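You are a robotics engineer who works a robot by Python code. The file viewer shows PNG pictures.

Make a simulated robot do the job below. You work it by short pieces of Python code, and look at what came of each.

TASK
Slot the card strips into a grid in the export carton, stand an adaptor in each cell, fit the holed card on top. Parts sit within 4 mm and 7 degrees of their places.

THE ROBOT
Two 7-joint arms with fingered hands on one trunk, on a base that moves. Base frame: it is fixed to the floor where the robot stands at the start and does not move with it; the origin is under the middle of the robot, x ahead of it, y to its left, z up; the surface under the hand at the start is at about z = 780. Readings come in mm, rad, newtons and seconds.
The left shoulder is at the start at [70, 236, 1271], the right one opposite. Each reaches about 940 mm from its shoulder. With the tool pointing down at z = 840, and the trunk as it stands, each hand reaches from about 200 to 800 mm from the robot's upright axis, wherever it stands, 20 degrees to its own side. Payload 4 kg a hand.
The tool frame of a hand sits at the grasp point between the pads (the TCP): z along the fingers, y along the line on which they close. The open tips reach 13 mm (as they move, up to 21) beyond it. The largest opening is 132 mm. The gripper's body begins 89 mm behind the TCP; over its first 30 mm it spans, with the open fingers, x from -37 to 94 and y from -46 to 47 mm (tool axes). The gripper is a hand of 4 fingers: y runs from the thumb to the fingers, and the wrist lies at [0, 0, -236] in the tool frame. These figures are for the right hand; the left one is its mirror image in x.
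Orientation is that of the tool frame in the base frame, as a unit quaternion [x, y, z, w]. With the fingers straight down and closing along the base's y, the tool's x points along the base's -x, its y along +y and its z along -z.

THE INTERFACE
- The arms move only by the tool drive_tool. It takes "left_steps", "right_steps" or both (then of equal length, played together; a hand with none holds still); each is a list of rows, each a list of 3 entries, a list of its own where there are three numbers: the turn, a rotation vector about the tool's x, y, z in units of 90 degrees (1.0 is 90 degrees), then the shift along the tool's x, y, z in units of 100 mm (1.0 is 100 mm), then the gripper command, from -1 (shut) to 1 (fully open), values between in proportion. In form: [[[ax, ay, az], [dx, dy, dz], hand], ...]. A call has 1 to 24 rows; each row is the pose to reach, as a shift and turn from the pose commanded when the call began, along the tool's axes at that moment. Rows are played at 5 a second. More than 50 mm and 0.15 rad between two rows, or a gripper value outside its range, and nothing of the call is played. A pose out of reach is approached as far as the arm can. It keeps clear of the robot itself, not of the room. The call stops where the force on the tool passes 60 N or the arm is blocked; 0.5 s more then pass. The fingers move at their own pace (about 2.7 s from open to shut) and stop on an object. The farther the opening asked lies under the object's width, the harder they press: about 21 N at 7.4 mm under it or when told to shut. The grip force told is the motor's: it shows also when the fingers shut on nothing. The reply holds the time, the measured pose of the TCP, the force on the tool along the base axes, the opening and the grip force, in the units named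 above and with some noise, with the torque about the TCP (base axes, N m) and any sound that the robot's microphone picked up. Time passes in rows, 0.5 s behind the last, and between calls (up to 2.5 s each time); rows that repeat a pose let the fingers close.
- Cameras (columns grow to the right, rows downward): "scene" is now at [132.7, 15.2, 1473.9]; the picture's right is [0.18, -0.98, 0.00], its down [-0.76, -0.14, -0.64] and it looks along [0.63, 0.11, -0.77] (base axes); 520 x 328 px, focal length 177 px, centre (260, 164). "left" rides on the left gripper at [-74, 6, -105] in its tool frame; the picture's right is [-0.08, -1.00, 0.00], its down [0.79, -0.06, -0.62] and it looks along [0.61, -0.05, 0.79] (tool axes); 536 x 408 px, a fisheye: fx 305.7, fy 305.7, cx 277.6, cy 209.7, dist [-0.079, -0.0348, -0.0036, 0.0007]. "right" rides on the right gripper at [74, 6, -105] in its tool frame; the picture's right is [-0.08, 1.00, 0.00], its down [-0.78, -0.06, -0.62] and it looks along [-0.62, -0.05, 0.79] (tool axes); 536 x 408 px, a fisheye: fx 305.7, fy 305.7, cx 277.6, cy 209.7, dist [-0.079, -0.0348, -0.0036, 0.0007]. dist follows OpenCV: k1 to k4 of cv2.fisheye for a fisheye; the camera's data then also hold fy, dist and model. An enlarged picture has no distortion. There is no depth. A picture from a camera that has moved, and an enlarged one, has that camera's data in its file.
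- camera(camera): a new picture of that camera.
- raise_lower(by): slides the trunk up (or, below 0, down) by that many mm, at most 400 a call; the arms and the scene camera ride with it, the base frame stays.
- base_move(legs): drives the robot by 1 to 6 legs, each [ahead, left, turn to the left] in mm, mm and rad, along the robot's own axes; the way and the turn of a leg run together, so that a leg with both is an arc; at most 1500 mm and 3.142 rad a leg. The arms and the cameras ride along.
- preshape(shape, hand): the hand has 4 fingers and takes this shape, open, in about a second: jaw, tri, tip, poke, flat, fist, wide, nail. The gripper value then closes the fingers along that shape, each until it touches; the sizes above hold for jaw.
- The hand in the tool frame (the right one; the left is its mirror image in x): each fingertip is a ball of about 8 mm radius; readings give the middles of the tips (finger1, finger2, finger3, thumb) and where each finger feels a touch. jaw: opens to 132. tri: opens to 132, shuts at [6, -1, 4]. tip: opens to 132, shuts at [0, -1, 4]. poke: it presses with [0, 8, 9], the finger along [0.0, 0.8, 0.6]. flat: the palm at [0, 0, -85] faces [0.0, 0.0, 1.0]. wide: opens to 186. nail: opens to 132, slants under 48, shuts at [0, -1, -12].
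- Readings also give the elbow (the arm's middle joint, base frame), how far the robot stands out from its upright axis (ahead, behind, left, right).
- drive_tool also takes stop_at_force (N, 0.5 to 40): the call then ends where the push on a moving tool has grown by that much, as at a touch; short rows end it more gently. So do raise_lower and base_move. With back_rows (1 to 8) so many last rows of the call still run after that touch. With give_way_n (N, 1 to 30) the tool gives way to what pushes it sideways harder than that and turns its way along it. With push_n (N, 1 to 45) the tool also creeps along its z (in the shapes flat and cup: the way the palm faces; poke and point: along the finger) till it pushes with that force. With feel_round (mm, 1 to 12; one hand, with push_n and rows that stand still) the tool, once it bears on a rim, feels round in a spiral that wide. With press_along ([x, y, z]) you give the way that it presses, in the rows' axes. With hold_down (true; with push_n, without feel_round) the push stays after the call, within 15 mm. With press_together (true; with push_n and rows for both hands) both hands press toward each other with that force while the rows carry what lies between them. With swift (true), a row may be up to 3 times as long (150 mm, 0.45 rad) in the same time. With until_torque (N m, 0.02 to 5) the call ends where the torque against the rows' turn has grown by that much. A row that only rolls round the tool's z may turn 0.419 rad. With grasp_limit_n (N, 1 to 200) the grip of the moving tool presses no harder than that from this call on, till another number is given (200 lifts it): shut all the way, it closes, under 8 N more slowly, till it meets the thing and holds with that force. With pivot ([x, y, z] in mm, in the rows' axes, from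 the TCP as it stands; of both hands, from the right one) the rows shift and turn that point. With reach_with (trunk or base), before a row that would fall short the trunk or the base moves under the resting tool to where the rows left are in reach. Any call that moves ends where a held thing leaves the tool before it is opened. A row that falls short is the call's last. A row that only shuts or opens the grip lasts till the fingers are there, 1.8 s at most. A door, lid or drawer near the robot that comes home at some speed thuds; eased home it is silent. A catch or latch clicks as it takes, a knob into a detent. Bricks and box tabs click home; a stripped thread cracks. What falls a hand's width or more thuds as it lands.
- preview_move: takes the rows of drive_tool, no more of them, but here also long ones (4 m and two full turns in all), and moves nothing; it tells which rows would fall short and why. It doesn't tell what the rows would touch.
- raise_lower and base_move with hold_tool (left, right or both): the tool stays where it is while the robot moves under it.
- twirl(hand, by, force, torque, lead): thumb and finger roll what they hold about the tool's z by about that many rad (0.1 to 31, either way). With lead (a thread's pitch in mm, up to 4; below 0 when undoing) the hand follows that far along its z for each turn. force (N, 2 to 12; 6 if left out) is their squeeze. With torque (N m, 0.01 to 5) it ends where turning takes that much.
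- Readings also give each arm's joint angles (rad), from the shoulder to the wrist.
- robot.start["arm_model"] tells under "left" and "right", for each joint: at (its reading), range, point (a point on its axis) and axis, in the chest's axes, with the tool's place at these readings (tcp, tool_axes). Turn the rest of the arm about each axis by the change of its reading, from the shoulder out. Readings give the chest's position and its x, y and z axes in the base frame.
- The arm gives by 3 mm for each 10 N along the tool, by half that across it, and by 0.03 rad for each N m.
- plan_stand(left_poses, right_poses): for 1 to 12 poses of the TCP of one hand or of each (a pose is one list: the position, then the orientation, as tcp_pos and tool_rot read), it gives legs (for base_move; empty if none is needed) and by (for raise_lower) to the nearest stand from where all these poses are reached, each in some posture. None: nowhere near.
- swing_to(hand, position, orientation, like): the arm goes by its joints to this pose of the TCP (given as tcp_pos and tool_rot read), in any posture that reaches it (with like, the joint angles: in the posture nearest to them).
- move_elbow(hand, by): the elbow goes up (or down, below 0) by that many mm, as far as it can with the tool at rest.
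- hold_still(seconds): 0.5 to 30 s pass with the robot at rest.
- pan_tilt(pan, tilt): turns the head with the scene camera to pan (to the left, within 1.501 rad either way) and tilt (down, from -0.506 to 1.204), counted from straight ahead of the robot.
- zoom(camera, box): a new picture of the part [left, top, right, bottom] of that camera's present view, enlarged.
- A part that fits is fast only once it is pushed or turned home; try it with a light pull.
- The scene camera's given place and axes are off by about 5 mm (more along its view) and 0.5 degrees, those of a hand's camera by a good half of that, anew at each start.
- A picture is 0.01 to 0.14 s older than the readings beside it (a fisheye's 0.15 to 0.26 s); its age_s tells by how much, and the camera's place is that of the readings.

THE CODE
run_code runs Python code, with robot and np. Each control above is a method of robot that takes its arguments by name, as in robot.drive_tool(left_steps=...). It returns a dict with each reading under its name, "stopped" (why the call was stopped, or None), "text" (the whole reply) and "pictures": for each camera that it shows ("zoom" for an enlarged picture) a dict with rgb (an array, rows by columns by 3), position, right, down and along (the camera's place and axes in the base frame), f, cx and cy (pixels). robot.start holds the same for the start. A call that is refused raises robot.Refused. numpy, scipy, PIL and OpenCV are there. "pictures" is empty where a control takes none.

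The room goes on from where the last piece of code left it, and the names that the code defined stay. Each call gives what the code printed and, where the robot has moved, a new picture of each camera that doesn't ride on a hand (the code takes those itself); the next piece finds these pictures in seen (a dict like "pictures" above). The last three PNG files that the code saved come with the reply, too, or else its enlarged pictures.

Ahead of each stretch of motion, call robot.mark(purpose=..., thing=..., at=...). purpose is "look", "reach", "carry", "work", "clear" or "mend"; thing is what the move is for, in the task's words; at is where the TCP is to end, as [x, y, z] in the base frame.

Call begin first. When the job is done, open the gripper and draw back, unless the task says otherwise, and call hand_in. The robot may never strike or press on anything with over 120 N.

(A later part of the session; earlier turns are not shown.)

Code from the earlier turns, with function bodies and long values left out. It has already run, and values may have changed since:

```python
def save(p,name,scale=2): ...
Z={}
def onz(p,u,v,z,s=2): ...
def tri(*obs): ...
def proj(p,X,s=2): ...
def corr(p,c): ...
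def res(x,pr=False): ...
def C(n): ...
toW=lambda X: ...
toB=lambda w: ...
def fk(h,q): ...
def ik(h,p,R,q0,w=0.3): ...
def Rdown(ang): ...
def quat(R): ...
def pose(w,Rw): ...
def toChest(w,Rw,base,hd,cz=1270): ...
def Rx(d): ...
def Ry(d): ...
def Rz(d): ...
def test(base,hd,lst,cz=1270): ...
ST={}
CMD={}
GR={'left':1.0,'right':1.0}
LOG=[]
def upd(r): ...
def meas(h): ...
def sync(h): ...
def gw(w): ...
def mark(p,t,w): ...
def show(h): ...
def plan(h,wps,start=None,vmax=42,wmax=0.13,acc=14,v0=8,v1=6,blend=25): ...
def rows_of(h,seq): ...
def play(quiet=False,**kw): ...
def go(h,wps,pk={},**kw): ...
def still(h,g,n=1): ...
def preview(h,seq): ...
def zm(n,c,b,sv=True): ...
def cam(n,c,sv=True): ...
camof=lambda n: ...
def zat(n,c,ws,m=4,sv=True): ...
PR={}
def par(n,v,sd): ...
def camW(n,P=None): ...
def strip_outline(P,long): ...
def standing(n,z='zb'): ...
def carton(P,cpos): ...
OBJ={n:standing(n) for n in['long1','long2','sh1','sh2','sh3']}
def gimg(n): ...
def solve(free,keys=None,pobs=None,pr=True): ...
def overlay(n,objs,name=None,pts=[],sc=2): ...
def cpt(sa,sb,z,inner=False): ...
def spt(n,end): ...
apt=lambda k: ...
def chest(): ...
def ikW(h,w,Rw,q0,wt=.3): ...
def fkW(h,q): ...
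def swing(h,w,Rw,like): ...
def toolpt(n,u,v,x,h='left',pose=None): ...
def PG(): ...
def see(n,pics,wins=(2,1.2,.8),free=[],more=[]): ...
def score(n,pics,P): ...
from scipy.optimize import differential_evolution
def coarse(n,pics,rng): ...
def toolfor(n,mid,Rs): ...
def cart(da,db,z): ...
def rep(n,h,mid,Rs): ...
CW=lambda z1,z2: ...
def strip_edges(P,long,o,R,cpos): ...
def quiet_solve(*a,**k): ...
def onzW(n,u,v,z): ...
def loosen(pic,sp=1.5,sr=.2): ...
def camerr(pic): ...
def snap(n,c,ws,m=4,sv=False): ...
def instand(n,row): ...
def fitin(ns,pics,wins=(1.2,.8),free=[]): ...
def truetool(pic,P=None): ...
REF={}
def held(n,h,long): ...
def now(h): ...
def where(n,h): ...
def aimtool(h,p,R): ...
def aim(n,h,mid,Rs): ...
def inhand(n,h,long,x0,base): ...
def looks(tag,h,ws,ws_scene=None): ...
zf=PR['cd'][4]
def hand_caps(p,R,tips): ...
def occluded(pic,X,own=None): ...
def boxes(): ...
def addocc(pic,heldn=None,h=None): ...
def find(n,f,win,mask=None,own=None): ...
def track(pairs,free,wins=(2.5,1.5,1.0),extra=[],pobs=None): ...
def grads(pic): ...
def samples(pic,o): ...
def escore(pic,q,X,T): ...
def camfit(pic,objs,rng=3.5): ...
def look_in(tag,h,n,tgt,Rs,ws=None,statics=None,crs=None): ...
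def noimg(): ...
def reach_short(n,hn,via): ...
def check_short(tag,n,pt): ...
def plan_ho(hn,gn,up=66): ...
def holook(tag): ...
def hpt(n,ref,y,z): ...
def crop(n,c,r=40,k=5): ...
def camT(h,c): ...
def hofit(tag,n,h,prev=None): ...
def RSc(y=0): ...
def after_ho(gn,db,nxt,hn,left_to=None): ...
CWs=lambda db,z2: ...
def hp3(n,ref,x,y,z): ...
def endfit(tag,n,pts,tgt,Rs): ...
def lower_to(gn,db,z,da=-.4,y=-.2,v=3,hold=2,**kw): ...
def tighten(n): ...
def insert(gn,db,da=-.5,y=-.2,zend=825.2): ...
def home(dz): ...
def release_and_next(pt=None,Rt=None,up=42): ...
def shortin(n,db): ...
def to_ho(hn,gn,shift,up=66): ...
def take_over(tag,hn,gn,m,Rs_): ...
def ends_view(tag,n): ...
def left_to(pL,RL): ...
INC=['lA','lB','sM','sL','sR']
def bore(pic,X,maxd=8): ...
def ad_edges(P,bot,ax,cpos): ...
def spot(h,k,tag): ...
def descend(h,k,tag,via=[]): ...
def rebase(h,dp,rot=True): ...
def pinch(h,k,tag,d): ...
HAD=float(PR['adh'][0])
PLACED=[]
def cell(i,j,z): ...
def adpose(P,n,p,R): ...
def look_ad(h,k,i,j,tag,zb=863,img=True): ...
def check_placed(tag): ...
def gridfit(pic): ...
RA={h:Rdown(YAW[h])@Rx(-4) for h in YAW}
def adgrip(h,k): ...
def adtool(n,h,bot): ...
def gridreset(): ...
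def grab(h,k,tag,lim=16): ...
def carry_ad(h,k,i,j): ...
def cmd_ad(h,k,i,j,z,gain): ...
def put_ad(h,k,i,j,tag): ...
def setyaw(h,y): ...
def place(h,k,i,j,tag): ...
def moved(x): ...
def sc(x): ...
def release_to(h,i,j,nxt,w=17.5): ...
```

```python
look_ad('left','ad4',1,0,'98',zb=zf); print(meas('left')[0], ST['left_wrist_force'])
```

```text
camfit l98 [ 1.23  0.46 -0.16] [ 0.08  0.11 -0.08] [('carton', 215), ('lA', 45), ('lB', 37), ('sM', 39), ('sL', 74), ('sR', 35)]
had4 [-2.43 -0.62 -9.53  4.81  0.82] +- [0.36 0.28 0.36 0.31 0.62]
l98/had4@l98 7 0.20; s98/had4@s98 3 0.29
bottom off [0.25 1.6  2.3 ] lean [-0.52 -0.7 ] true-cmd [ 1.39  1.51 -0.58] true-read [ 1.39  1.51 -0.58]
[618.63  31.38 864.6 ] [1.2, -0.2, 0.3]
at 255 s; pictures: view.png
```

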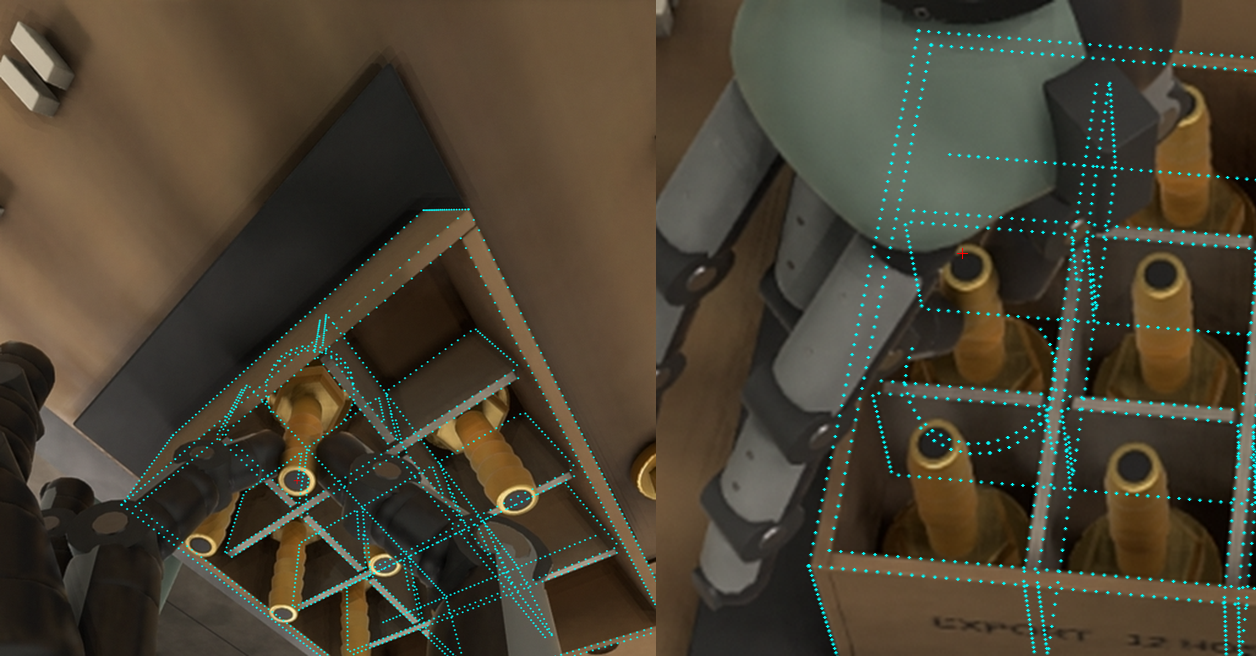

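```python
release_to('left',1,0,'ad5')
check_placed('99')
grab('left','ad5','100')
place('left','ad5',2,0,'101')
```

```text
open 18.3 [None, [-0.1, 4.8, 3.5], None, [0.1, -8.3, 3.6]]
left W[855.78 188.89 879.9 ] err[-1.69  1.37 -0.39] rot[-0.15 -0.06  0.28] F[ 0.03 -0.32 -1.  ] open 24.8 gf 0.1 q[ 1.7   0.42 -2.25  0.99 -1.16  0.42 -1.66] stop=None t=260.4
stem tops off their cell middles [[-2.3, -0.2], [-0.3, -0.4], [0.7, 0.0], [0.3, -0.3], [2.2, 1.1], [-0.6, -0.2], [-1.2, 0.6]]
left W[858.29 184.37 850.4 ] err[ 0.53 -2.82 -0.89] rot[ 0.03  0.12 -0.23] F[-0.14 -0.17  0.  ] open 24.8 gf 0.0 q[ 1.63  0.38 -2.26  0.92 -1.12  0.43 -1.67] stop=None t=262.5
ad5 in tool [ 1.68  0.47 -6.36] left to correct [-1.58 -0.8  -1.08]
left W[858.24 184.59 849.8 ] err[ 1.67 -2.   -0.95] rot[ 0.03  0.12 -0.23] F[-0.44  0.31  0.2 ] open 8.0 gf 16.4 q[ 1.63  0.38 -2.26  0.93 -1.12  0.42 -1.67] stop=None t=264.7
  | left_touch: [-, [0.3, 5.9, 4.7], -, [-0.3, -6.3, 4.2]]
[[-23.1, 87.9, -0.6], [-0.1, 11.1, 4.9], [23.8, 83.4, 1.0], [0.7, -13.0, 2.9]]
left W[667.22  30.55 924.7 ] err[-0.5  -2.34 -0.9 ] rot[-0.1   0.05  0.03] F[ 0.58  0.27 -1.7 ] open 8.0 gf 16.2 q[ 1.81  0.48 -2.01  1.87 -1.26  0.16 -0.92] stop=None t=268.8
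  | left_touch: [-, [0.4, 6.4, 4.9], -, [0.0, -7.8, 3.9]]
[[-23.4, 86.8, 0.0], [-0.1, 11.1, 4.9], [23.2, 78.1, 3.9], [0.7, -13.0, 2.9]]
camfit l101a [-0.13  0.76 -1.43] [ 0.1   0.05 -0.21] [('carton', 232), ('lA', 15), ('lB', 5), ('sM', 19), ('sL', 1), ('sR', 2)]
had5 [-0.55  0.6  -7.51  4.48 -0.09] +- [0.3  0.23 0.19 0.22 0.28]
l101a/had5@l101a 46 0.22; s101a/had5@s101a 34 0.19
bottom off [-0.14 -0.14 -0.59] lean [-0.1   0.05] true-cmd [-0.41 -0.48 -0.82] true-read [0.08 1.86 0.09]
  | left_touch: [-, [0.0, 6.4, 4.6], -, [-0.5, -6.7, 3.5]]
camfit l101b [-0.05  0.15  1.54] [ 0.06  0.14 -0.07] [('carton', 130), ('lA', 31), ('lB', 50), ('sM', 30), ('sL', 44), ('sR', 23)]
had5 [-0.7   0.38 -7.55  4.35 -0.82] +- [0.33 0.26 0.33 0.29 0.42]
l101b/had5@l101b 5 0.47; s101b/had5@s101b 12 0.27
bottom off [1.85 1.82 2.49] lean [-0.4  -0.62] true-cmd [0.79 0.84 1.97] true-read [0.03 0.1  3.37]
STOPPED stopped in row 8 (left hand): the force on the tool changed by as much as was asked; the commanded pose now lies on the row's line, as far along as the tool got
left W[667.34  31.03 863.4 ] err[0. 0. 0.] rot[0. 0. 0.] F[ 0.07  0.29 -0.2 ] open 8.1 gf 15.8 q[ 1.7   0.45 -2.07  1.8  -1.17  0.07 -0.95] stop=stopped in row 8 (left hand): the force on the tool changed by as much as was asked; the commanded pose now lies on the row's line, as far along as the tool got t=273.7
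  | left_touch: [-, [0.2, 5.3, 5.8], -, [-0.1, -7.0, 4.2]]
None bottom by reading [ 0.16 -1.49 -0.29]
at 274 s; pictures: scene, view.png
```

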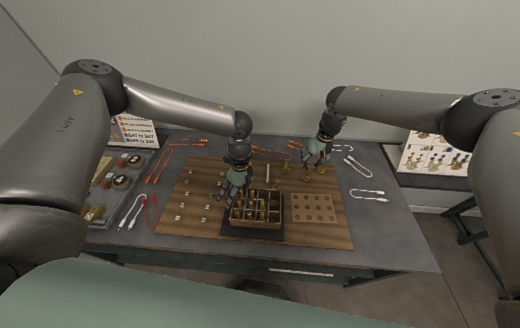

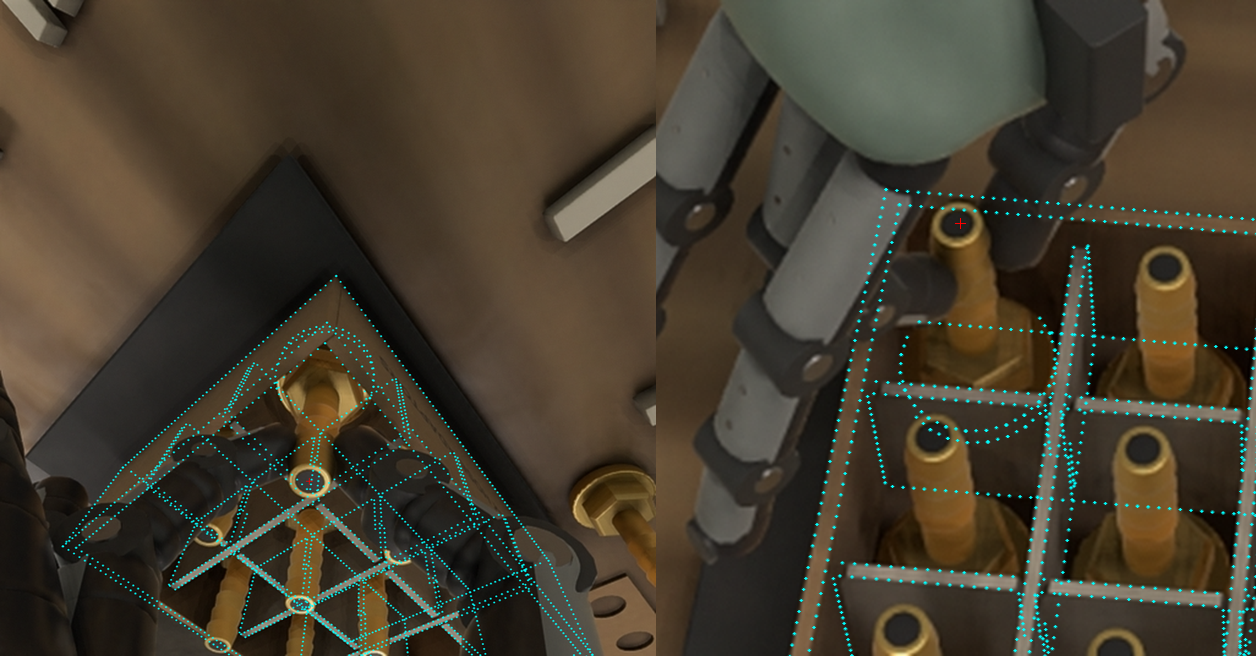

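```python
release_to('left',2,0,None)
pt=adgrip('right','ad11')
mark('reach','adaptor',pt)
upd(robot.preshape(shape='tip',hand='right')); GR['right']=1.
p=CMD['left'][0]
sl=plan('left',[(p+[0,0,45],None,gw(17.5),12),([655,185,935],Rdown(160),1.,26)],blend=16,v0=4,v1=4,acc=10)
sr=plan('right',[(pt+[0,0,29],RA['right'],gw(26))],wmax=.145,v0=20,v1=10,acc=20)
print(len(sl),len(sr))
play(left=sl,right=sr+[sr[-1]])
check_placed('102')
print(spot('right','ad11','102'))
save(Z['r102'],'r102.png'); save(Z['s102'],'s102.png')
```

```text
| left_touch: [-, -, -, [-6.0, -24.1, 3.4]]
open 16.7 [None, None, None, [-6.0, -24.1, 3.4]]
12 18
left W[654.94 184.95 932.8 ] err[-0.06 -0.05 -2.2 ] rot[ 0.05 -0.1  -0.35] F[-0.9   0.53  0.5 ] open 131.7 gf 0.0 q[ 1.91  0.97 -2.09  2.06 -1.27  0.05 -0.78] stop=None t=280.8
right W[ 809.37 -250.62  881.  ] err[ 0.55 -1.    0.71] rot[ 0.44 -0.3   0.08] F[-0.19 -0.36  0.4 ] open 25.9 gf 0.0 q[ 1.7   0.12 -2.22  1.03 -1.13  0.43 -1.49] stop=None t=280.8
stem tops off their cell middles [[-2.3, -0.1], [-0.4, -0.4], [0.7, 0.0], [0.3, -0.3], [2.2, 1.1], [-0.6, -0.2], [-1.2, 0.6], [0.5, -0.4]]
(array([ 808.13, -250.09,  858.74]), array([-1.36, -1.68, 21.95]))
at 281 s; pictures: scene, r102.png, s102.png
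```

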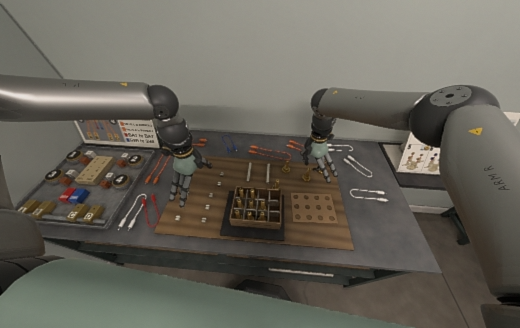

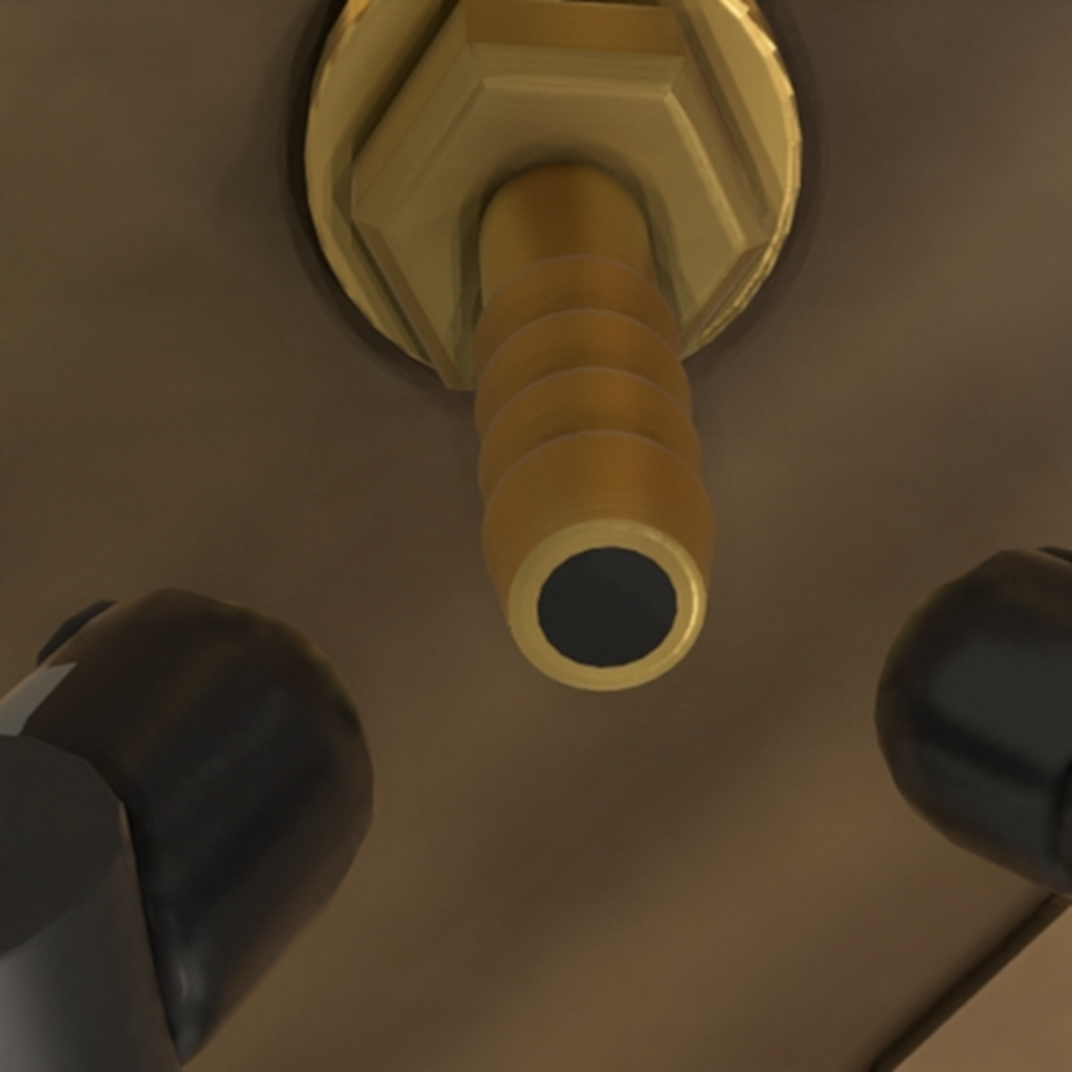

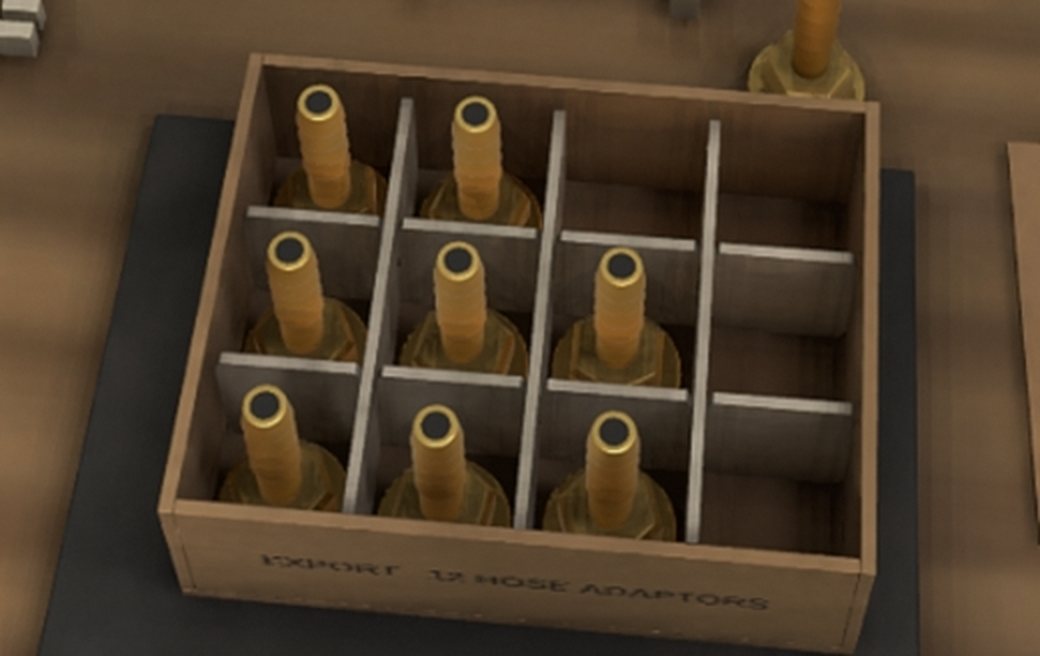

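```python
grab('right','ad11','103')
place('right','ad11',2,2,'104')
```

```text
right W[ 805.73 -250.76  851.  ] err[-2.03 -0.3  -0.29] rot[-0.12 -0.12 -0.16] F[ 1.11  0.35 -0.3 ] open 25.9 gf 0.1 q[ 1.63  0.11 -2.2   0.97 -1.14  0.38 -1.52] stop=None t=282.3
ad11 in tool [ 0.68 -1.   -7.93] left to correct [1.21 0.25 0.39]
right W[ 808.85 -252.35  852.3 ] err[ 0.18 -2.07  0.82] rot[-0.12 -0.12 -0.16] F[-0.29  0.07  0.2 ] open 9.8 gf 16.0 q[ 1.63  0.1  -2.2   0.96 -1.14  0.39 -1.52] stop=None t=284.6
  | right_touch: [-, [-0.2, 5.1, 4.6], -, [-0.6, -6.7, 3.0]]
[[23.0, 82.6, 2.1], [-0.4, 11.5, 5.6], [-23.2, 87.2, -0.3], [-0.5, -13.2, 2.8]]
right W[667.32 -56.45 927.7 ] err[-0.52  1.3   2.1 ] rot[ 0.06  0.08 -0.17] F[-0.54  1.16 -1.1 ] open 9.7 gf 15.9 q[ 1.81 -0.06 -1.99  1.49 -1.22  0.32 -0.9 ] stop=None t=288.1
  | right_touch: [-, [0.0, 5.4, 3.6], -, [0.2, -7.4, 3.4]]
[[22.9, 77.5, 3.4], [-0.4, 11.5, 5.6], [-23.3, 78.3, 4.0], [-0.5, -13.2, 2.8]]
camfit r104a [-0.99  1.32 -2.31] [ 0.07 -0.13  0.05] [('carton', 206), ('lA', 46), ('lB', 35), ('sM', 3), ('sL', 17), ('sR', 91)]
had11 [ 0.37  0.26 -8.62  4.41 -0.63] +- [0.33 0.24 0.2  0.23 0.31]
r104a/had11@r104a 48 0.17; s104a/had11@s104a 37 0.46
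bottom off [-0.57  2.65  1.34] lean [ 0.34 -0.77] true-cmd [-0.55  1.96  0.02] true-read [-0.03  0.66 -2.08]
  | right_touch: [-, [-0.3, 7.4, 4.6], -, [0.7, -7.3, 3.3]]
camfit r104b [-0.61 -0.43 -1.47] [ 0.07 -0.12 -0.16] [('carton', 136), ('lA', 62), ('lB', 64), ('sM', 39), ('sL', 33), ('sR', 51)]
had11 [ 0.34  0.13 -8.62  6.02 -1.17] +- [0.36 0.28 0.36 0.53 0.83]
r104b/had11@r104b 3 0.35; s104b/had11@s104b 1 0.32
bottom off [ 0.12  1.26 -0.16] lean [-0.75 -1.33] true-cmd [-1.29  0.66 -0.16] true-read [ 0.29  1.04 -0.35]
STOPPED stopped in row 8 (right hand): the force on the tool changed by as much as was asked; the commanded pose now lies on the row's line, as far along as the tool got
right W[668.23 -59.04 864.6 ] err[0. 0. 0.] rot[0. 0. 0.] F[-0.75 -0.95  0.1 ] open 9.9 gf 15.9 q[ 1.7  -0.12 -2.08  1.39 -1.17  0.26 -0.94] stop=stopped in row 8 (right hand): the force on the tool changed by as much as was asked; the commanded pose now lies on the row's line, as far along as the tool got t=293.3
  | right_touch: [-, [-0.1, 5.8, 4.0], -, [-0.2, -6.8, 2.6]]
None bottom by reading [ 1.21 -0.99  1.95]
at 293 s; pictures: scene, view.png
```

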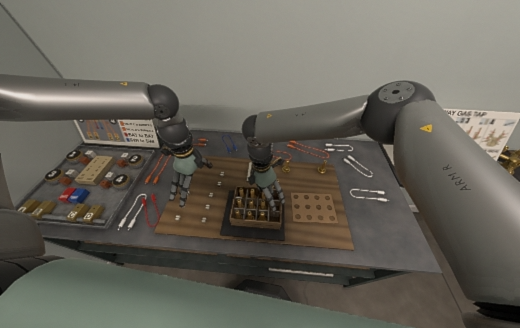

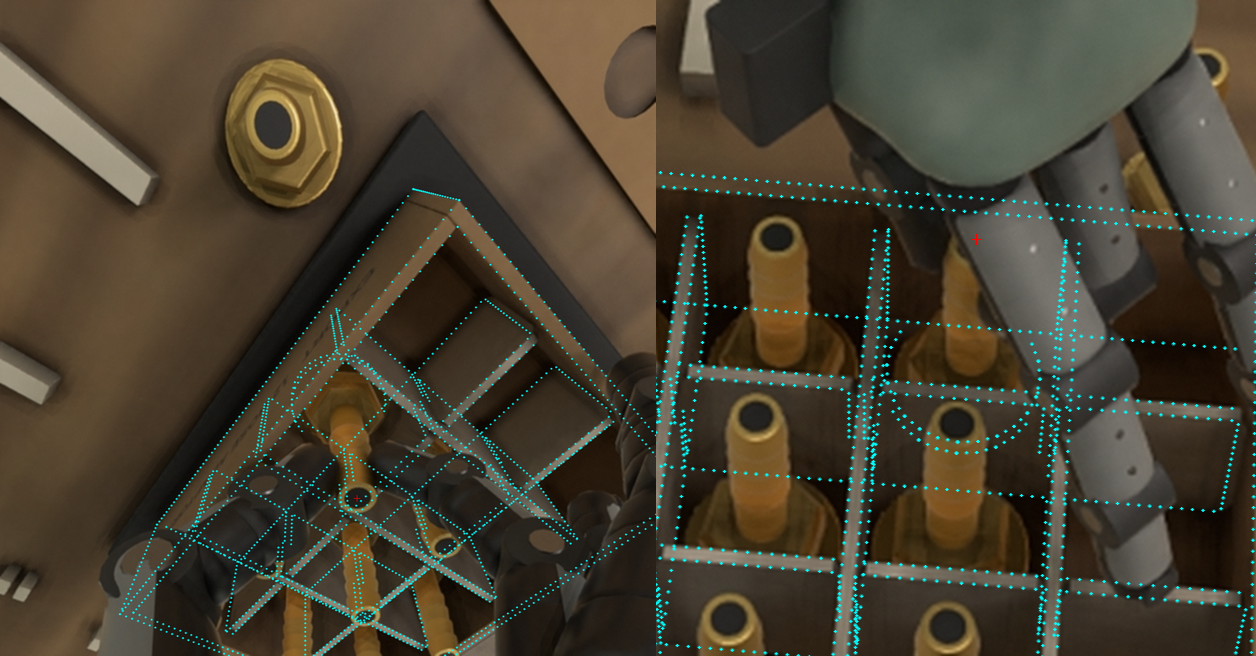

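```python
def release_to(h,i,j,nxt,w=17.2,sh=0.):
    p,R=CMD[h];PLACED.append(cell(i,j,zf));mark('clear','adaptor',p+[0,0,30]); p=p+R[:,1]*sh; ST.pop(h+'_touch',None)
    play(quiet=True,**{h:[(p+[0,0,.6],R,gw(w)),(p+[0,0,1.5],R,gw(w))]}); print('open',ST[h+'_opening'],ST.get(h+'_touch'))
    if nxt is None: return
    pt=adgrip(h,nxt);mark('reach','adaptor',pt);zt_=p[2]+38
    seq=plan(h,[([p[0],p[1],zt_],None,gw(w),12),([pt[0],pt[1],zt_],RA[h],gw(26),42),(pt+[0,0,29],None,gw(26),10)],blend=13,v0=4,v1=3,acc=13)
    play(**{h:seq+[seq[-1]]})
release_to('right',2,2,'ad9',sh=.7)
check_placed('105')
grab('right','ad9','106')
place('right','ad9',0,3,'107')
```

```text
| right_touch: [-, [-0.1, 6.0, 4.2], -, [2.9, -15.5, 6.1]]
open 13.6 [None, [-0.1, 6.0, 4.2], None, [2.9, -15.5, 6.1]]
right W[ 731.5  -111.11  879.9 ] err[-2.17 -0.36 -0.39] rot[ 0.15  0.12 -0.06] F[-0.34 -0.54 -1.  ] open 26.3 gf 0.1 q[ 1.72 -0.03 -2.12  1.27 -1.14  0.33 -1.13] stop=None t=296.6
stem tops off their cell middles [[-2.3, -0.1], [-0.4, -0.4], [0.7, 0.0], [0.3, -0.3], [2.2, 1.1], [-0.6, -0.2], [-1.2, 0.6], [0.5, -0.4], [0.5, -0.6]]
right W[ 733.97 -110.68  850.8 ] err[ 0.04 -0.28 -0.49] rot[ 0.15  0.12 -0.06] F[-0.17  0.14 -1.2 ] open 26.3 gf 0.0 q[ 1.67 -0.05 -2.14  1.22 -1.11  0.31 -1.14] stop=None t=298.1
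ad9 in tool [ 0.25  0.28 -7.77] left to correct [-0.   -0.36  0.32]
right W[ 733.46 -110.66  851.2 ] err[-0.46  0.01 -0.24] rot[ 0.15  0.12 -0.06] F[-0.07 -0.7   0.3 ] open 9.3 gf 16.4 q[ 1.67 -0.05 -2.14  1.22 -1.11  0.31 -1.14] stop=None t=300.4
  | right_touch: [-, [-0.2, 6.2, 4.7], -, [-1.2, -6.9, 3.8]]
[[22.9, 85.9, -0.1], [0.0, 11.0, 5.0], [-22.7, 87.8, -0.9], [-1.2, -12.8, 3.2]]
right W[ 577.5  -105.68  924.2 ] err[-0.25 -2.92 -1.4 ] rot[-0.1   0.04 -0.05] F[-0.27 -0.24 -0.6 ] open 9.1 gf 16.1 q[ 1.8   0.12 -1.93  1.92 -1.23  0.16 -0.67] stop=None t=303.5
  | right_touch: [-, [0.0, 5.9, 4.1], -, [0.6, -7.0, 3.1]]
[[23.0, 77.9, 3.5], [0.0, 11.0, 5.0], [-23.0, 87.5, -0.5], [-1.2, -12.8, 3.2]]
camfit r107a [-0.12 -0.9  -1.36] [ 0.06 -0.03 -0.07] [('carton', 137), ('lA', 93), ('lB', 68), ('sM', 49), ('sL', 29), ('sR', 72)]
had9 [-0.4   0.33 -7.58  3.8   0.6 ] +- [0.34 0.25 0.22 0.23 0.32]
r107a/had9@r107a 48 0.17; s107a/had9@s107a 41 0.15
bottom off [ 0.79 -1.43 -0.51] lean [-0.03  0.79] true-cmd [ 1.13 -0.6  -0.8 ] true-read [1.38 2.31 0.6 ]
  | right_touch: [-, [0.3, 6.1, 4.3], -, [0.3, -6.4, 3.0]]
camfit r107b [ 0.26  1.1  -0.79] [0.09 0.   0.02] [('carton', 183), ('lA', 45), ('lB', 71), ('sM', 35), ('sL', 17), ('sR', 69)]
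had9 [-0.73  0.27 -7.72  5.42  0.61] +- [0.37 0.28 0.36 0.66 0.99]
r107b/had9@r107b 3 2.75; s107b/had9@s107b 1 6.58
bottom off [3.38 2.07 0.43] lean [-1.32 -0.89] true-cmd [ 2.53  0.38 -0.22] true-read [ 2.48  1.98 -0.19]
right W[ 576.77 -104.47  863.7 ] err[ 1.02 -0.98  0.79] rot[ 0.1  -0.45 -0.14] F[-0.95 -0.08  2.  ] open 9.1 gf 15.2 q[ 1.71  0.09 -2.02  1.85 -1.16  0.08 -0.71] stop=None t=308.5
  | right_touch: [-, [-0.6, 7.2, 3.7], -, [0.1, -6.3, 2.7]]
None bottom by reading [-0.91 -0.93  0.19]
at 309 s; pictures: scene, view.png
```

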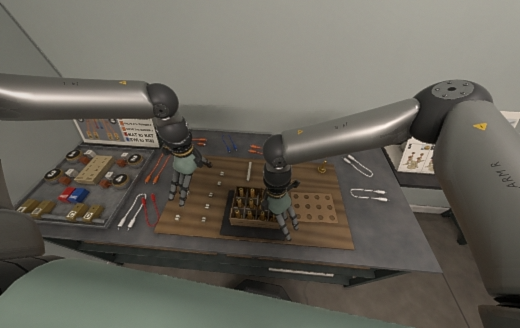

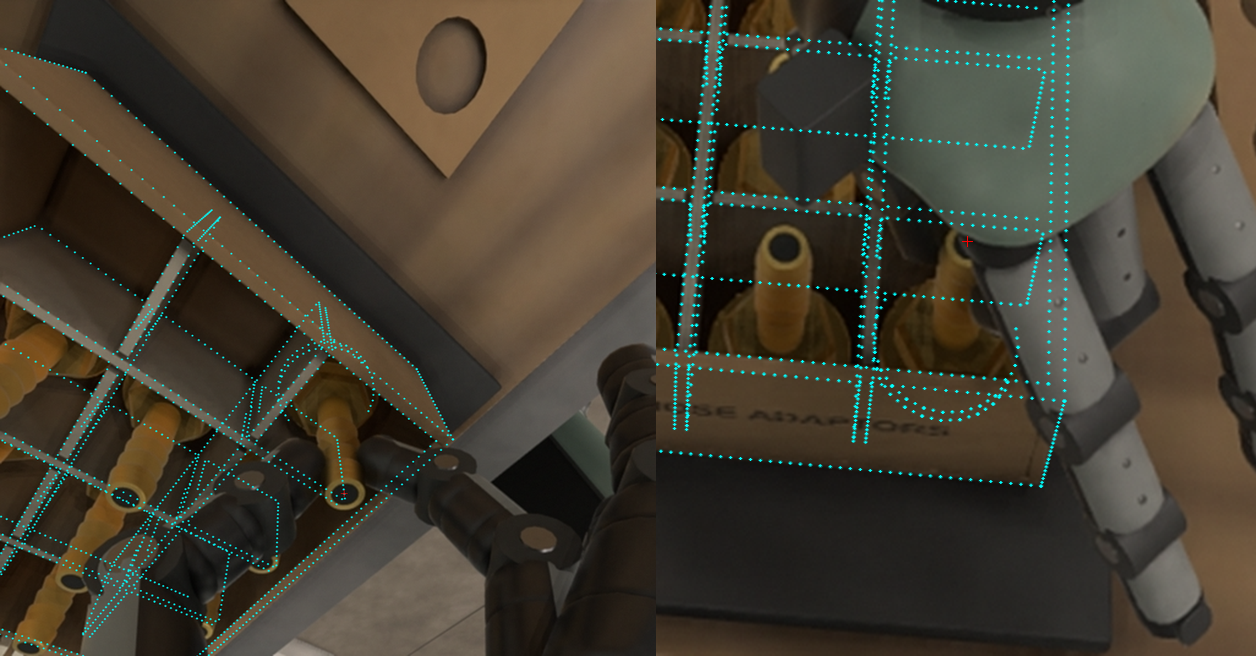

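```python
def release_to(h,i,j,nxt,w=17.5,sh=0.):
    p,R=CMD[h];PLACED.append(cell(i,j,zf));mark('clear','adaptor',p+[0,0,30]); p=p+R[:,1]*sh; ST.pop(h+'_touch',None)
    play(quiet=True,**{h:[(p+[0,0,.5],R,gw(w)),(p+[0,0,.8],R,gw(w)),(p+[0,0,1.8],R,gw(w))]}); print('open',ST[h+'_opening'],ST.get(h+'_touch'))
    if nxt is None: return
    pt=adgrip(h,nxt);mark('reach','adaptor',pt);zt_=p[2]+38
    seq=plan(h,[([p[0],p[1],zt_],None,gw(w),12),([pt[0],pt[1],zt_],RA[h],gw(26),42),(pt+[0,0,29],None,gw(26),10)],blend=13,v0=4,v1=3,acc=13)
    play(**{h:seq+[seq[-1]]})
release_to('right',0,3,'ad10',sh=-.4)
check_placed('108')
grab('right','ad10','109')
place('right','ad10',1,3,'110')
```

```text
| right_touch: [-, [5.4, 22.2, 10.1], -, -]
open 17.6 [None, [5.4, 22.2, 10.1], None, None]
right W[ 847.26 -156.    879.  ] err[ 1.22 -1.2  -1.29] rot[ 0.02 -0.33 -0.05] F[0.43 0.51 0.1 ] open 26.8 gf 0.1 q[ 1.57 -0.31 -2.54  0.45 -1.1   0.84 -1.5 ] stop=None t=314.2
stem tops off their cell middles [[-2.5, -0.1], [-0.6, -0.4], [0.5, 0.1], [0.1, -0.3], [2.0, 1.1], [-0.8, -0.2], [-1.4, 0.7], [0.3, -0.4], [0.4, -0.6], [-1.7, -1.5]]
right W[ 845.66 -157.05  880.8 ] err[ 0.46 -3.19 29.51] rot[-0.13 -0.37  0.21] F[-0.49  0.94  0.5 ] open 26.8 gf 0.1 q[ 1.58 -0.29 -2.5   0.47 -1.12  0.81 -1.51] stop=None t=315.1
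  | right hand out of reach, approached as far as the arm can: row 1 (row 1: joint 3 at its end (1 is at the shoulder); short by 7.0 mm and 0.0 rad)
ad10 in tool [-1.81 -2.7  22.89] left to correct [ -0.87   1.69 -30.47]
right W[ 843.62 -155.73  864.4 ] err[-0.94 -3.14 28.35] rot[-0.13 -0.38 -0.04] F[-0.41 -0.   -0.3 ] open 7.8 gf 15.8 q[ 1.54 -0.31 -2.54  0.45 -1.09  0.81 -1.49] stop=None t=317.3
  | right_touch: [-, [0.9, 4.4, 5.3], -, [0.9, -6.2, 5.1]]
[[23.3, 83.2, 0.9], [0.2, 8.5, 5.4], [-22.8, 87.5, -1.0], [0.0, -14.2, 3.3]]
right W[ 621.65 -107.39  953.9 ] err[-1.5  -4.84 28.3 ] rot[ 0.03 -0.44 -0.15] F[-0.66  0.26 -0.9 ] open 7.7 gf 16.2 q[ 1.9   0.12 -1.97  1.81 -1.2   0.28 -0.77] stop=None t=321.6
  | right_touch: [-, [1.1, 3.6, 4.8], -, [0.8, -5.9, 5.0]]
[[23.5, 78.2, 3.9], [0.2, 8.5, 5.4], [-22.6, 79.4, 4.0], [0.0, -14.2, 3.3]]
camfit r110a [-1.58 -0.64 -1.18] [ 0.12 -0.1  -0.02] [('carton', 182), ('lA', 5), ('lB', 92), ('sM', 47), ('sL', 30), ('sR', 52)]
no bore
had10 [-0.04  0.38 -6.02  2.23 -2.31] +- [1.08 0.87 0.3  0.79 1.03]
r110a/had10@r110a 27 0.58; s110a/had10@s110a 42 0.83
bottom off [-3.79 -3.24 27.34] lean [ 2.61 -0.29] true-cmd [-0.46 -3.66 28.54] true-read [1.04 1.17 0.24]
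STOPPED stopped in row 10 (right hand): the force on the tool changed by as much as was asked; the commanded pose now lies on the row's line, as far along as the tool got
  | right_touch: [-, [1.1, 3.8, 4.4], -, [1.2, -7.5, 4.3]]
right W[ 623.95 -102.59  921.7 ] err[0. 0. 0.] rot[0. 0. 0.] F[ 0.02  0.1  -0.4 ] open 7.7 gf 15.8 q[ 1.84  0.09 -2.    1.81 -1.17  0.17 -0.76] stop=stopped in row 10 (right hand): the force on the tool changed by as much as was asked; the commanded pose now lies on the row's line, as far along as the tool got t=324.1
Traceback (most recent call last):
  File "code106", line 11, in <module>
    place('right','ad10',1,3,'110')
    ~~~~~^^^^^^^^^^^^^^^^^^^^^^^^^^
  File "code91", line 7, in place
    put_ad(h,k,i,j,tag+'b')
    ~~~~~~^^^^^^^^^^^^^^^^^
  File "code89", line 9, in put_ad
    if r['stopped']: show(h); raise RuntimeError('touched on the way down')
                              ^^^^^^^^^^^^^^^^^^^^^^^^^^^^^^^^^^^^^^^^^^^^^
RuntimeError: touched on the way down
at 324 s; pictures: scene, view.png
```

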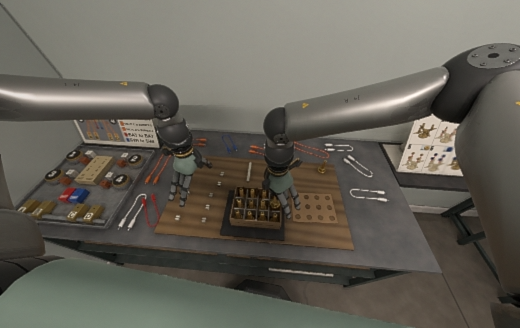

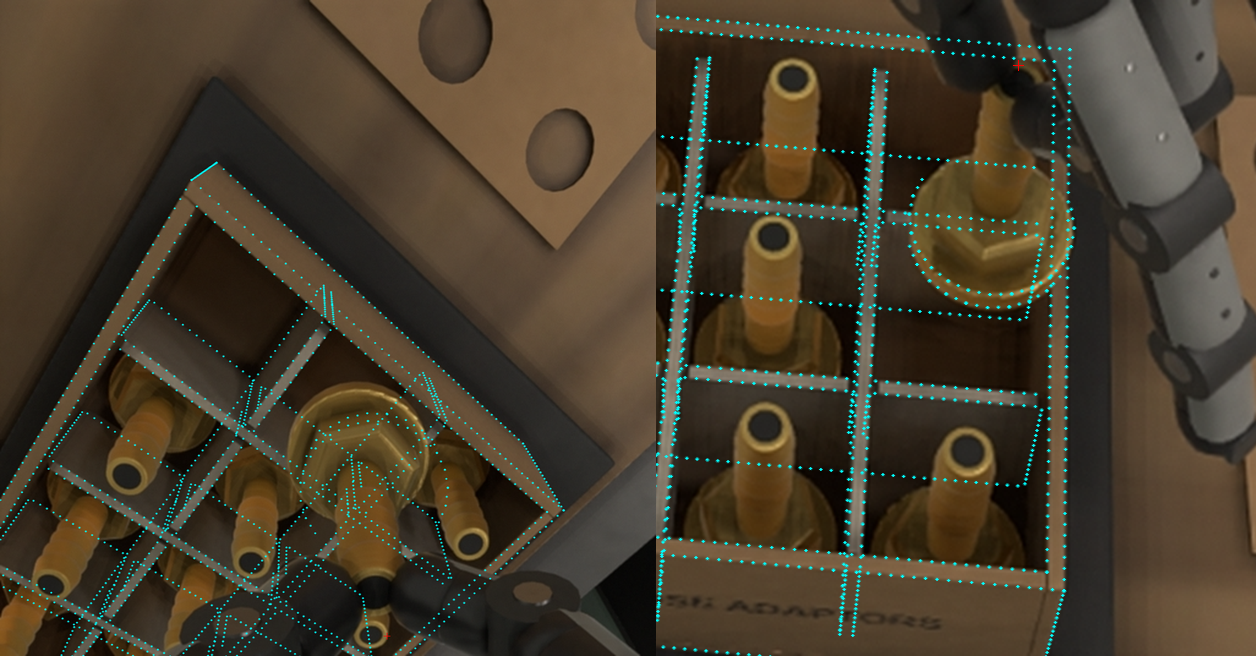

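```python
print(LOG[-1]); h='right'
c=cell(1,3,850)
snap('r111','right',[c+[s*45,u*45,0] for s in(-1,1) for u in(-1,1)]+[CMD[h][0]+[0,0,12]]); REF[h]='r111'
snap('s111','scene',[c+[s*45,u*55,0] for s in(-1,1) for u in(-1,1)]+[CMD[h][0]+[0,0,10]])
snap('l111','left',[c+[s*45,u*45,0] for s in(-1,1) for u in(-1,1)]+[CMD[h][0]+[0,0,12]])
for n in ['r111','s111','l111']: save(Z[n],n+'.png')
```

```text
clock: 324.1
left_tcp_pos: [592.6, 334.8, 932.8]
left_tool_rot: [-0.665, 0.747, 0.0, 0.001]
left_wrist_force: [0.1, 0.2, 0.2]
left_ft_torque: [0.01, 0.0, 0.0]
left_opening: 131.7
left_gripper_force: 0.1
left_shape: tip
left_fingertips: [[-22.7, 102.5, -11.1], [0.3, 73.7, 4.7], [22.6, 101.9, -11.9], [0.1, -75.9, 4.4]]
left_joint angles: [1.911, 0.965, -2.089, 2.063, -1.272, 0.054, -0.784]
left_elbow: [390.8, 519.1, 1332.0]
right_tcp_pos: [630.5, 48.1, 921.7]
right_tool_rot: [0.964, -0.265, 0.012, 0.024]
right_wrist_force: [0.0, 0.1, -0.4]
right_ft_torque: [0.01, -0.03, -0.03]
right_opening: 7.7
right_gripper_force: 15.8
right_shape: tip
right_fingertips: [[23.5, 78.2, 3.9], [0.2, 8.5, 5.4], [-22.6, 79.4, 4.0], [0.2, -13.6, 2.6]]
right_touch: [-, [1.1, 3.8, 4.4], -, [1.2, -7.5, 4.3]]
right_joint angles: [1.845, 0.093, -2.004, 1.812, -1.166, 0.175, -0.759]
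right_elbow: [629.3, -199.3, 1356.2]
right joints allow a turn about the tool's z of: [3.84, -2.443]
trunk travel left (down, up): [-753.0, 187.0]
robot x, y, heading: [192.7, -25.4, 0.159]
stands out: [542.0, 288.0, 587.0, 309.0]
chest position: [193.2, -22.2, 1271.3]
chest axes: [[0.988, 0.1541, -0.0036], [-0.1541, 0.9881, -0.0014], [0.0033, 0.0019, 1.0]]
head pan, tilt: [0.176, 0.878]
stopped in row 10 (right hand): the force on the tool changed by as much as was asked; the commanded pose now lies on the row's line, as far along as the tool got
at 324 s; pictures: r111.png, s111.png, l111.png
```

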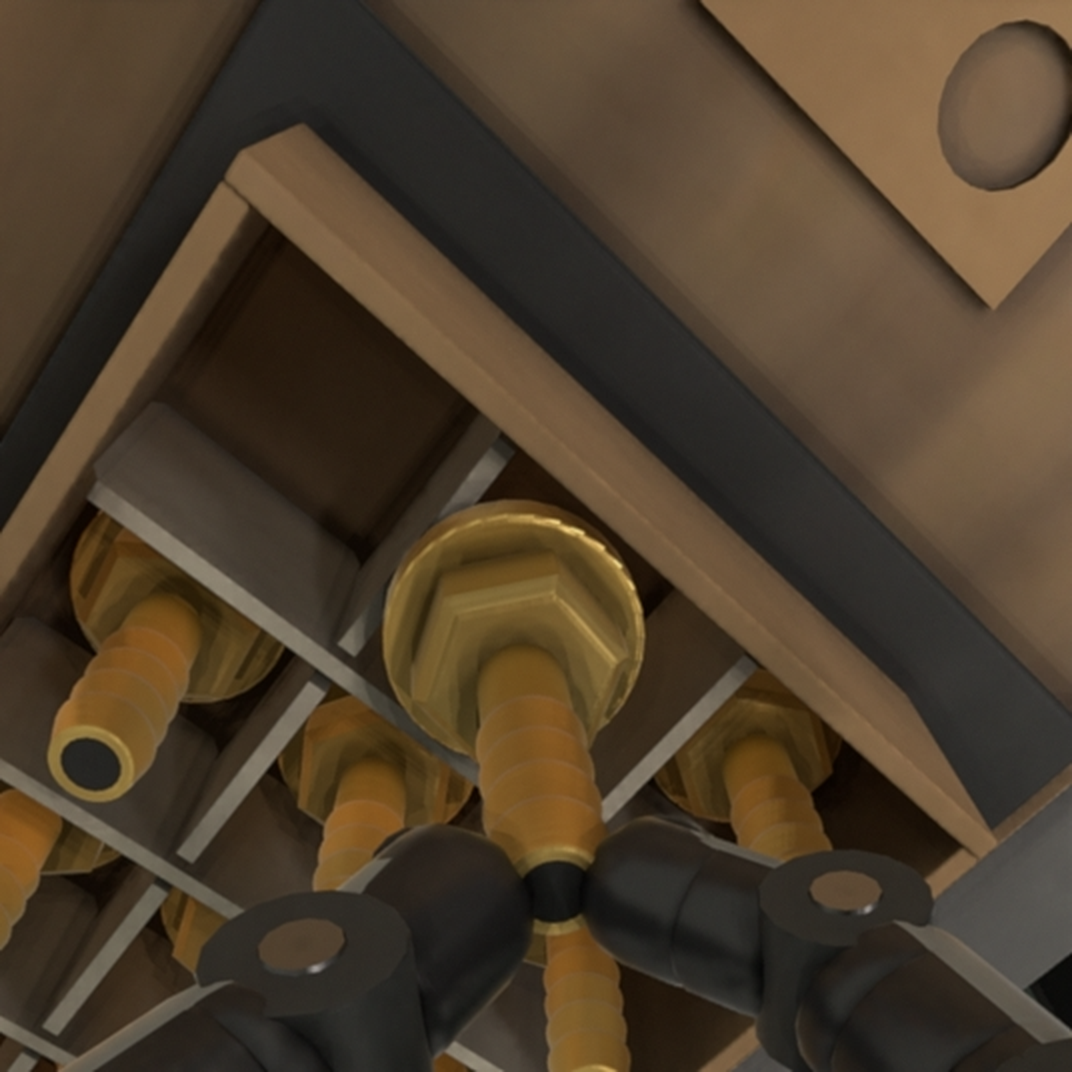

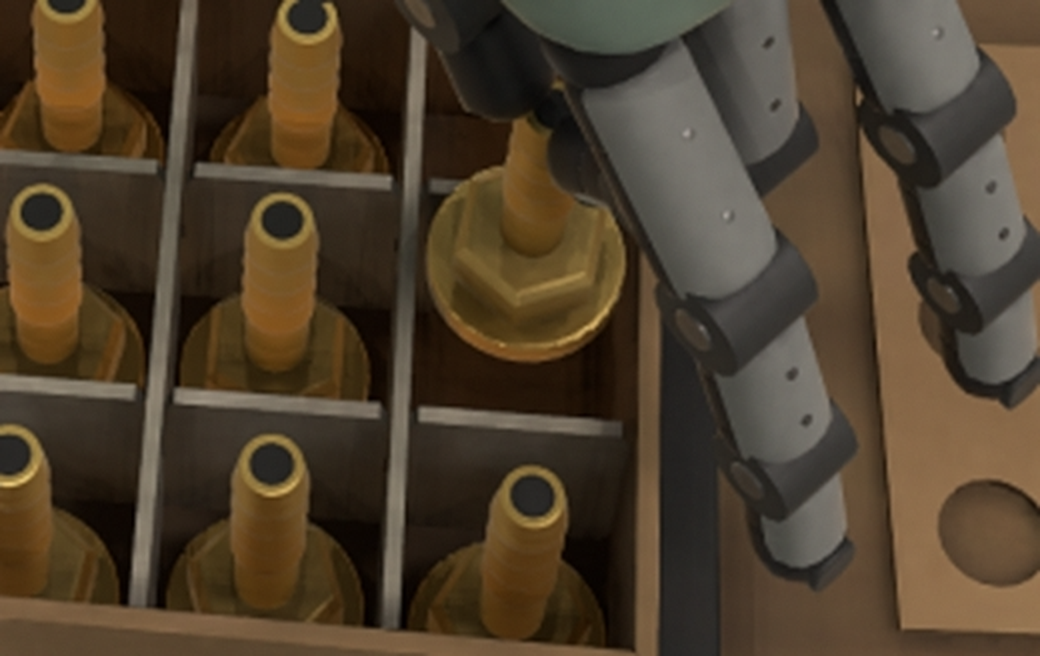

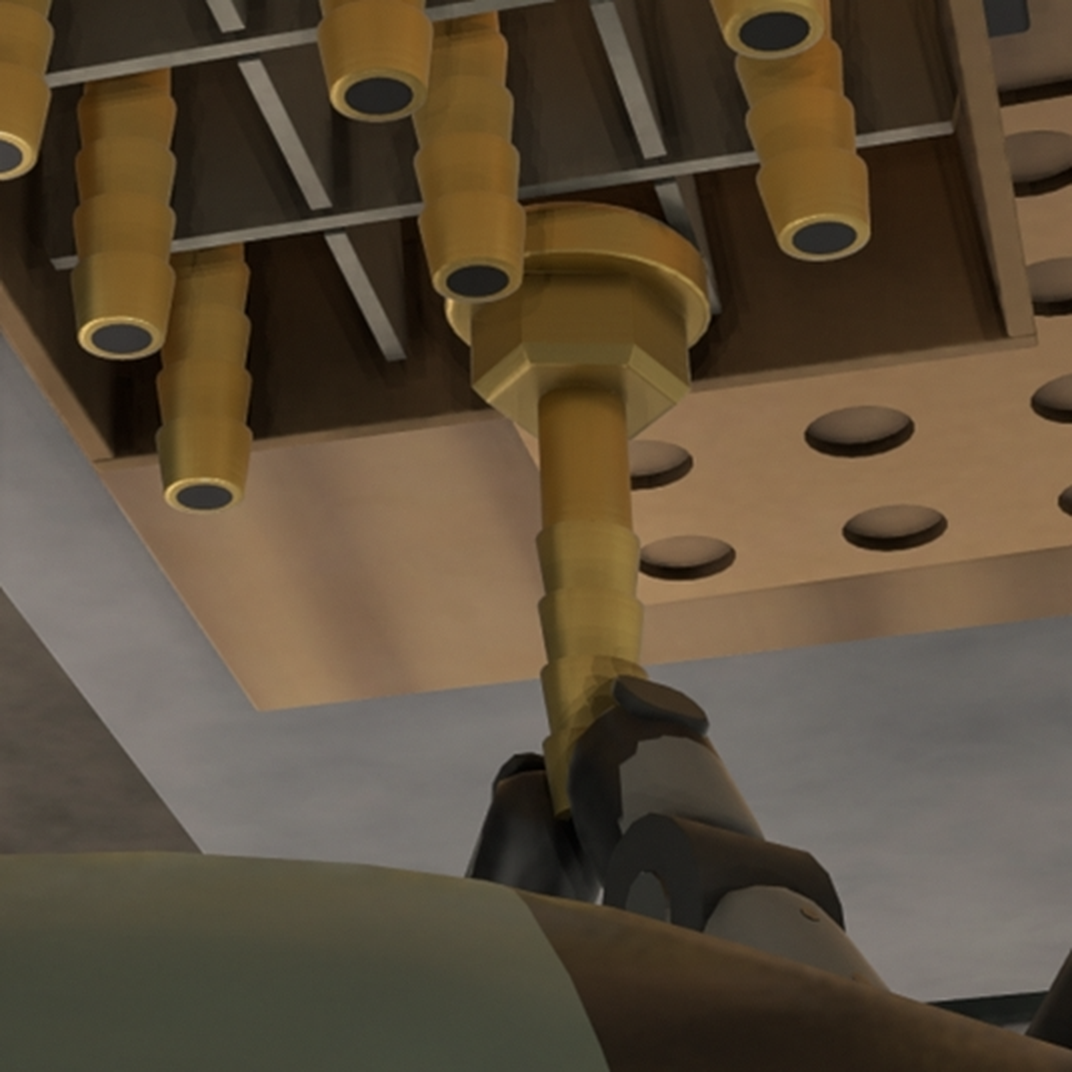

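```python
n='had10'; pics=['r111','s111','l111']
par(n,[0,0,4,4,0],[2,2,3,4,4])
for pic in pics:
    addocc(pic); top,bot,ax=adpose(PR,n,*now(h))
    Z[pic]['caps']+=[(X-[0,0,48],X,7.5) for X in [q+[0,0,HAD] for q in PLACED]]
    Z[pic]['caps0']=list(Z[pic]['caps']);Z[pic]['caps']+=[(bot+ax*8,bot+ax*9,23.),(bot+ax*15,top,9.)]
st=['carton']+INC
camfit('r111',st); camfit('l111',st); camfit('s111',st,rng=1.)
for pic in pics:
    Z[pic]['caps']=Z[pic]['caps0'];OBJ[n+'@'+pic]=(lambda P,cpos: ad_edges(P,*adpose(P,n,*truetool('r111',P))[1:],cpos))
i_t={pic:samples(pic,n+'@'+pic) for pic in pics};Q={pic:camW(pic) for pic in pics};tp=now(h);x0=PR[n].copy();rg=np.array([3,3,4,7,7])
def sc(x):
    P={**PR,n:x0+x*rg};top,bot,ax=adpose(P,n,*tp);t=0
    for pic in pics:
        E,_=ad_edges(P,bot,ax,Q[pic]['position']);ii,tt=i_t[pic];d=E[ii,1]-E[ii,0];t+=escore(pic,Q[pic],E[ii,0]+tt[:,None]*d,d/np.linalg.norm(d,axis=1)[:,None])
    return -t
s=differential_evolution(sc,[(-1,1)]*5,popsize=20,maxiter=80,tol=.002,seed=1,polish=False);PR[n]=x0+s.x*rg
track([(p,n+'@'+p) for p in pics],[n],wins=(.9,.6),pobs=[])
top,bot,ax=adpose(PR,n,*now(h));print('bottom',bot,'off',bot-cell(1,3,847),'lean',np.degrees(ax[:2]),'true-read',now(h)[0]-meas(h)[0])
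for p in pics: overlay(p,[n+'@'+p]+st,pts=[top])
```

```text
camfit r111 [-0.48  0.12 -1.08] [ 0.16  0.08 -0.04] [('carton', 142), ('lA', 6), ('lB', 39), ('sM', 28), ('sL', 7), ('sR', 47)]
camfit l111 [-0.13  2.52 -2.5 ] [-0.23 -0.09 -0.2 ] [('carton', 94), ('lA', 40), ('lB', 19), ('sM', 20), ('sL', 0), ('sR', 39)]
camfit s111 [0.18 1.21 0.76] [ 0.13  0.06 -0.28] [('carton', 89), ('lA', 80), ('lB', 15), ('sM', 82), ('sL', 0), ('sR', 75)]
had10 [ 2.62 -1.58  4.61  5.58  0.04] +- [0.56 0.59 0.17 0.56 0.53]
r111/had10@r111 50 0.23; s111/had10@s111 40 0.18; l111/had10@l111 27 0.39
bottom [ 631.38 -102.    847.04] off [8.11 0.56 0.04] lean [-3.71 -1.04] true-read [-0.06  0.28 -0.33]
at 324 s; pictures: r111_o.png, s111_o.png, l111_o.png
```

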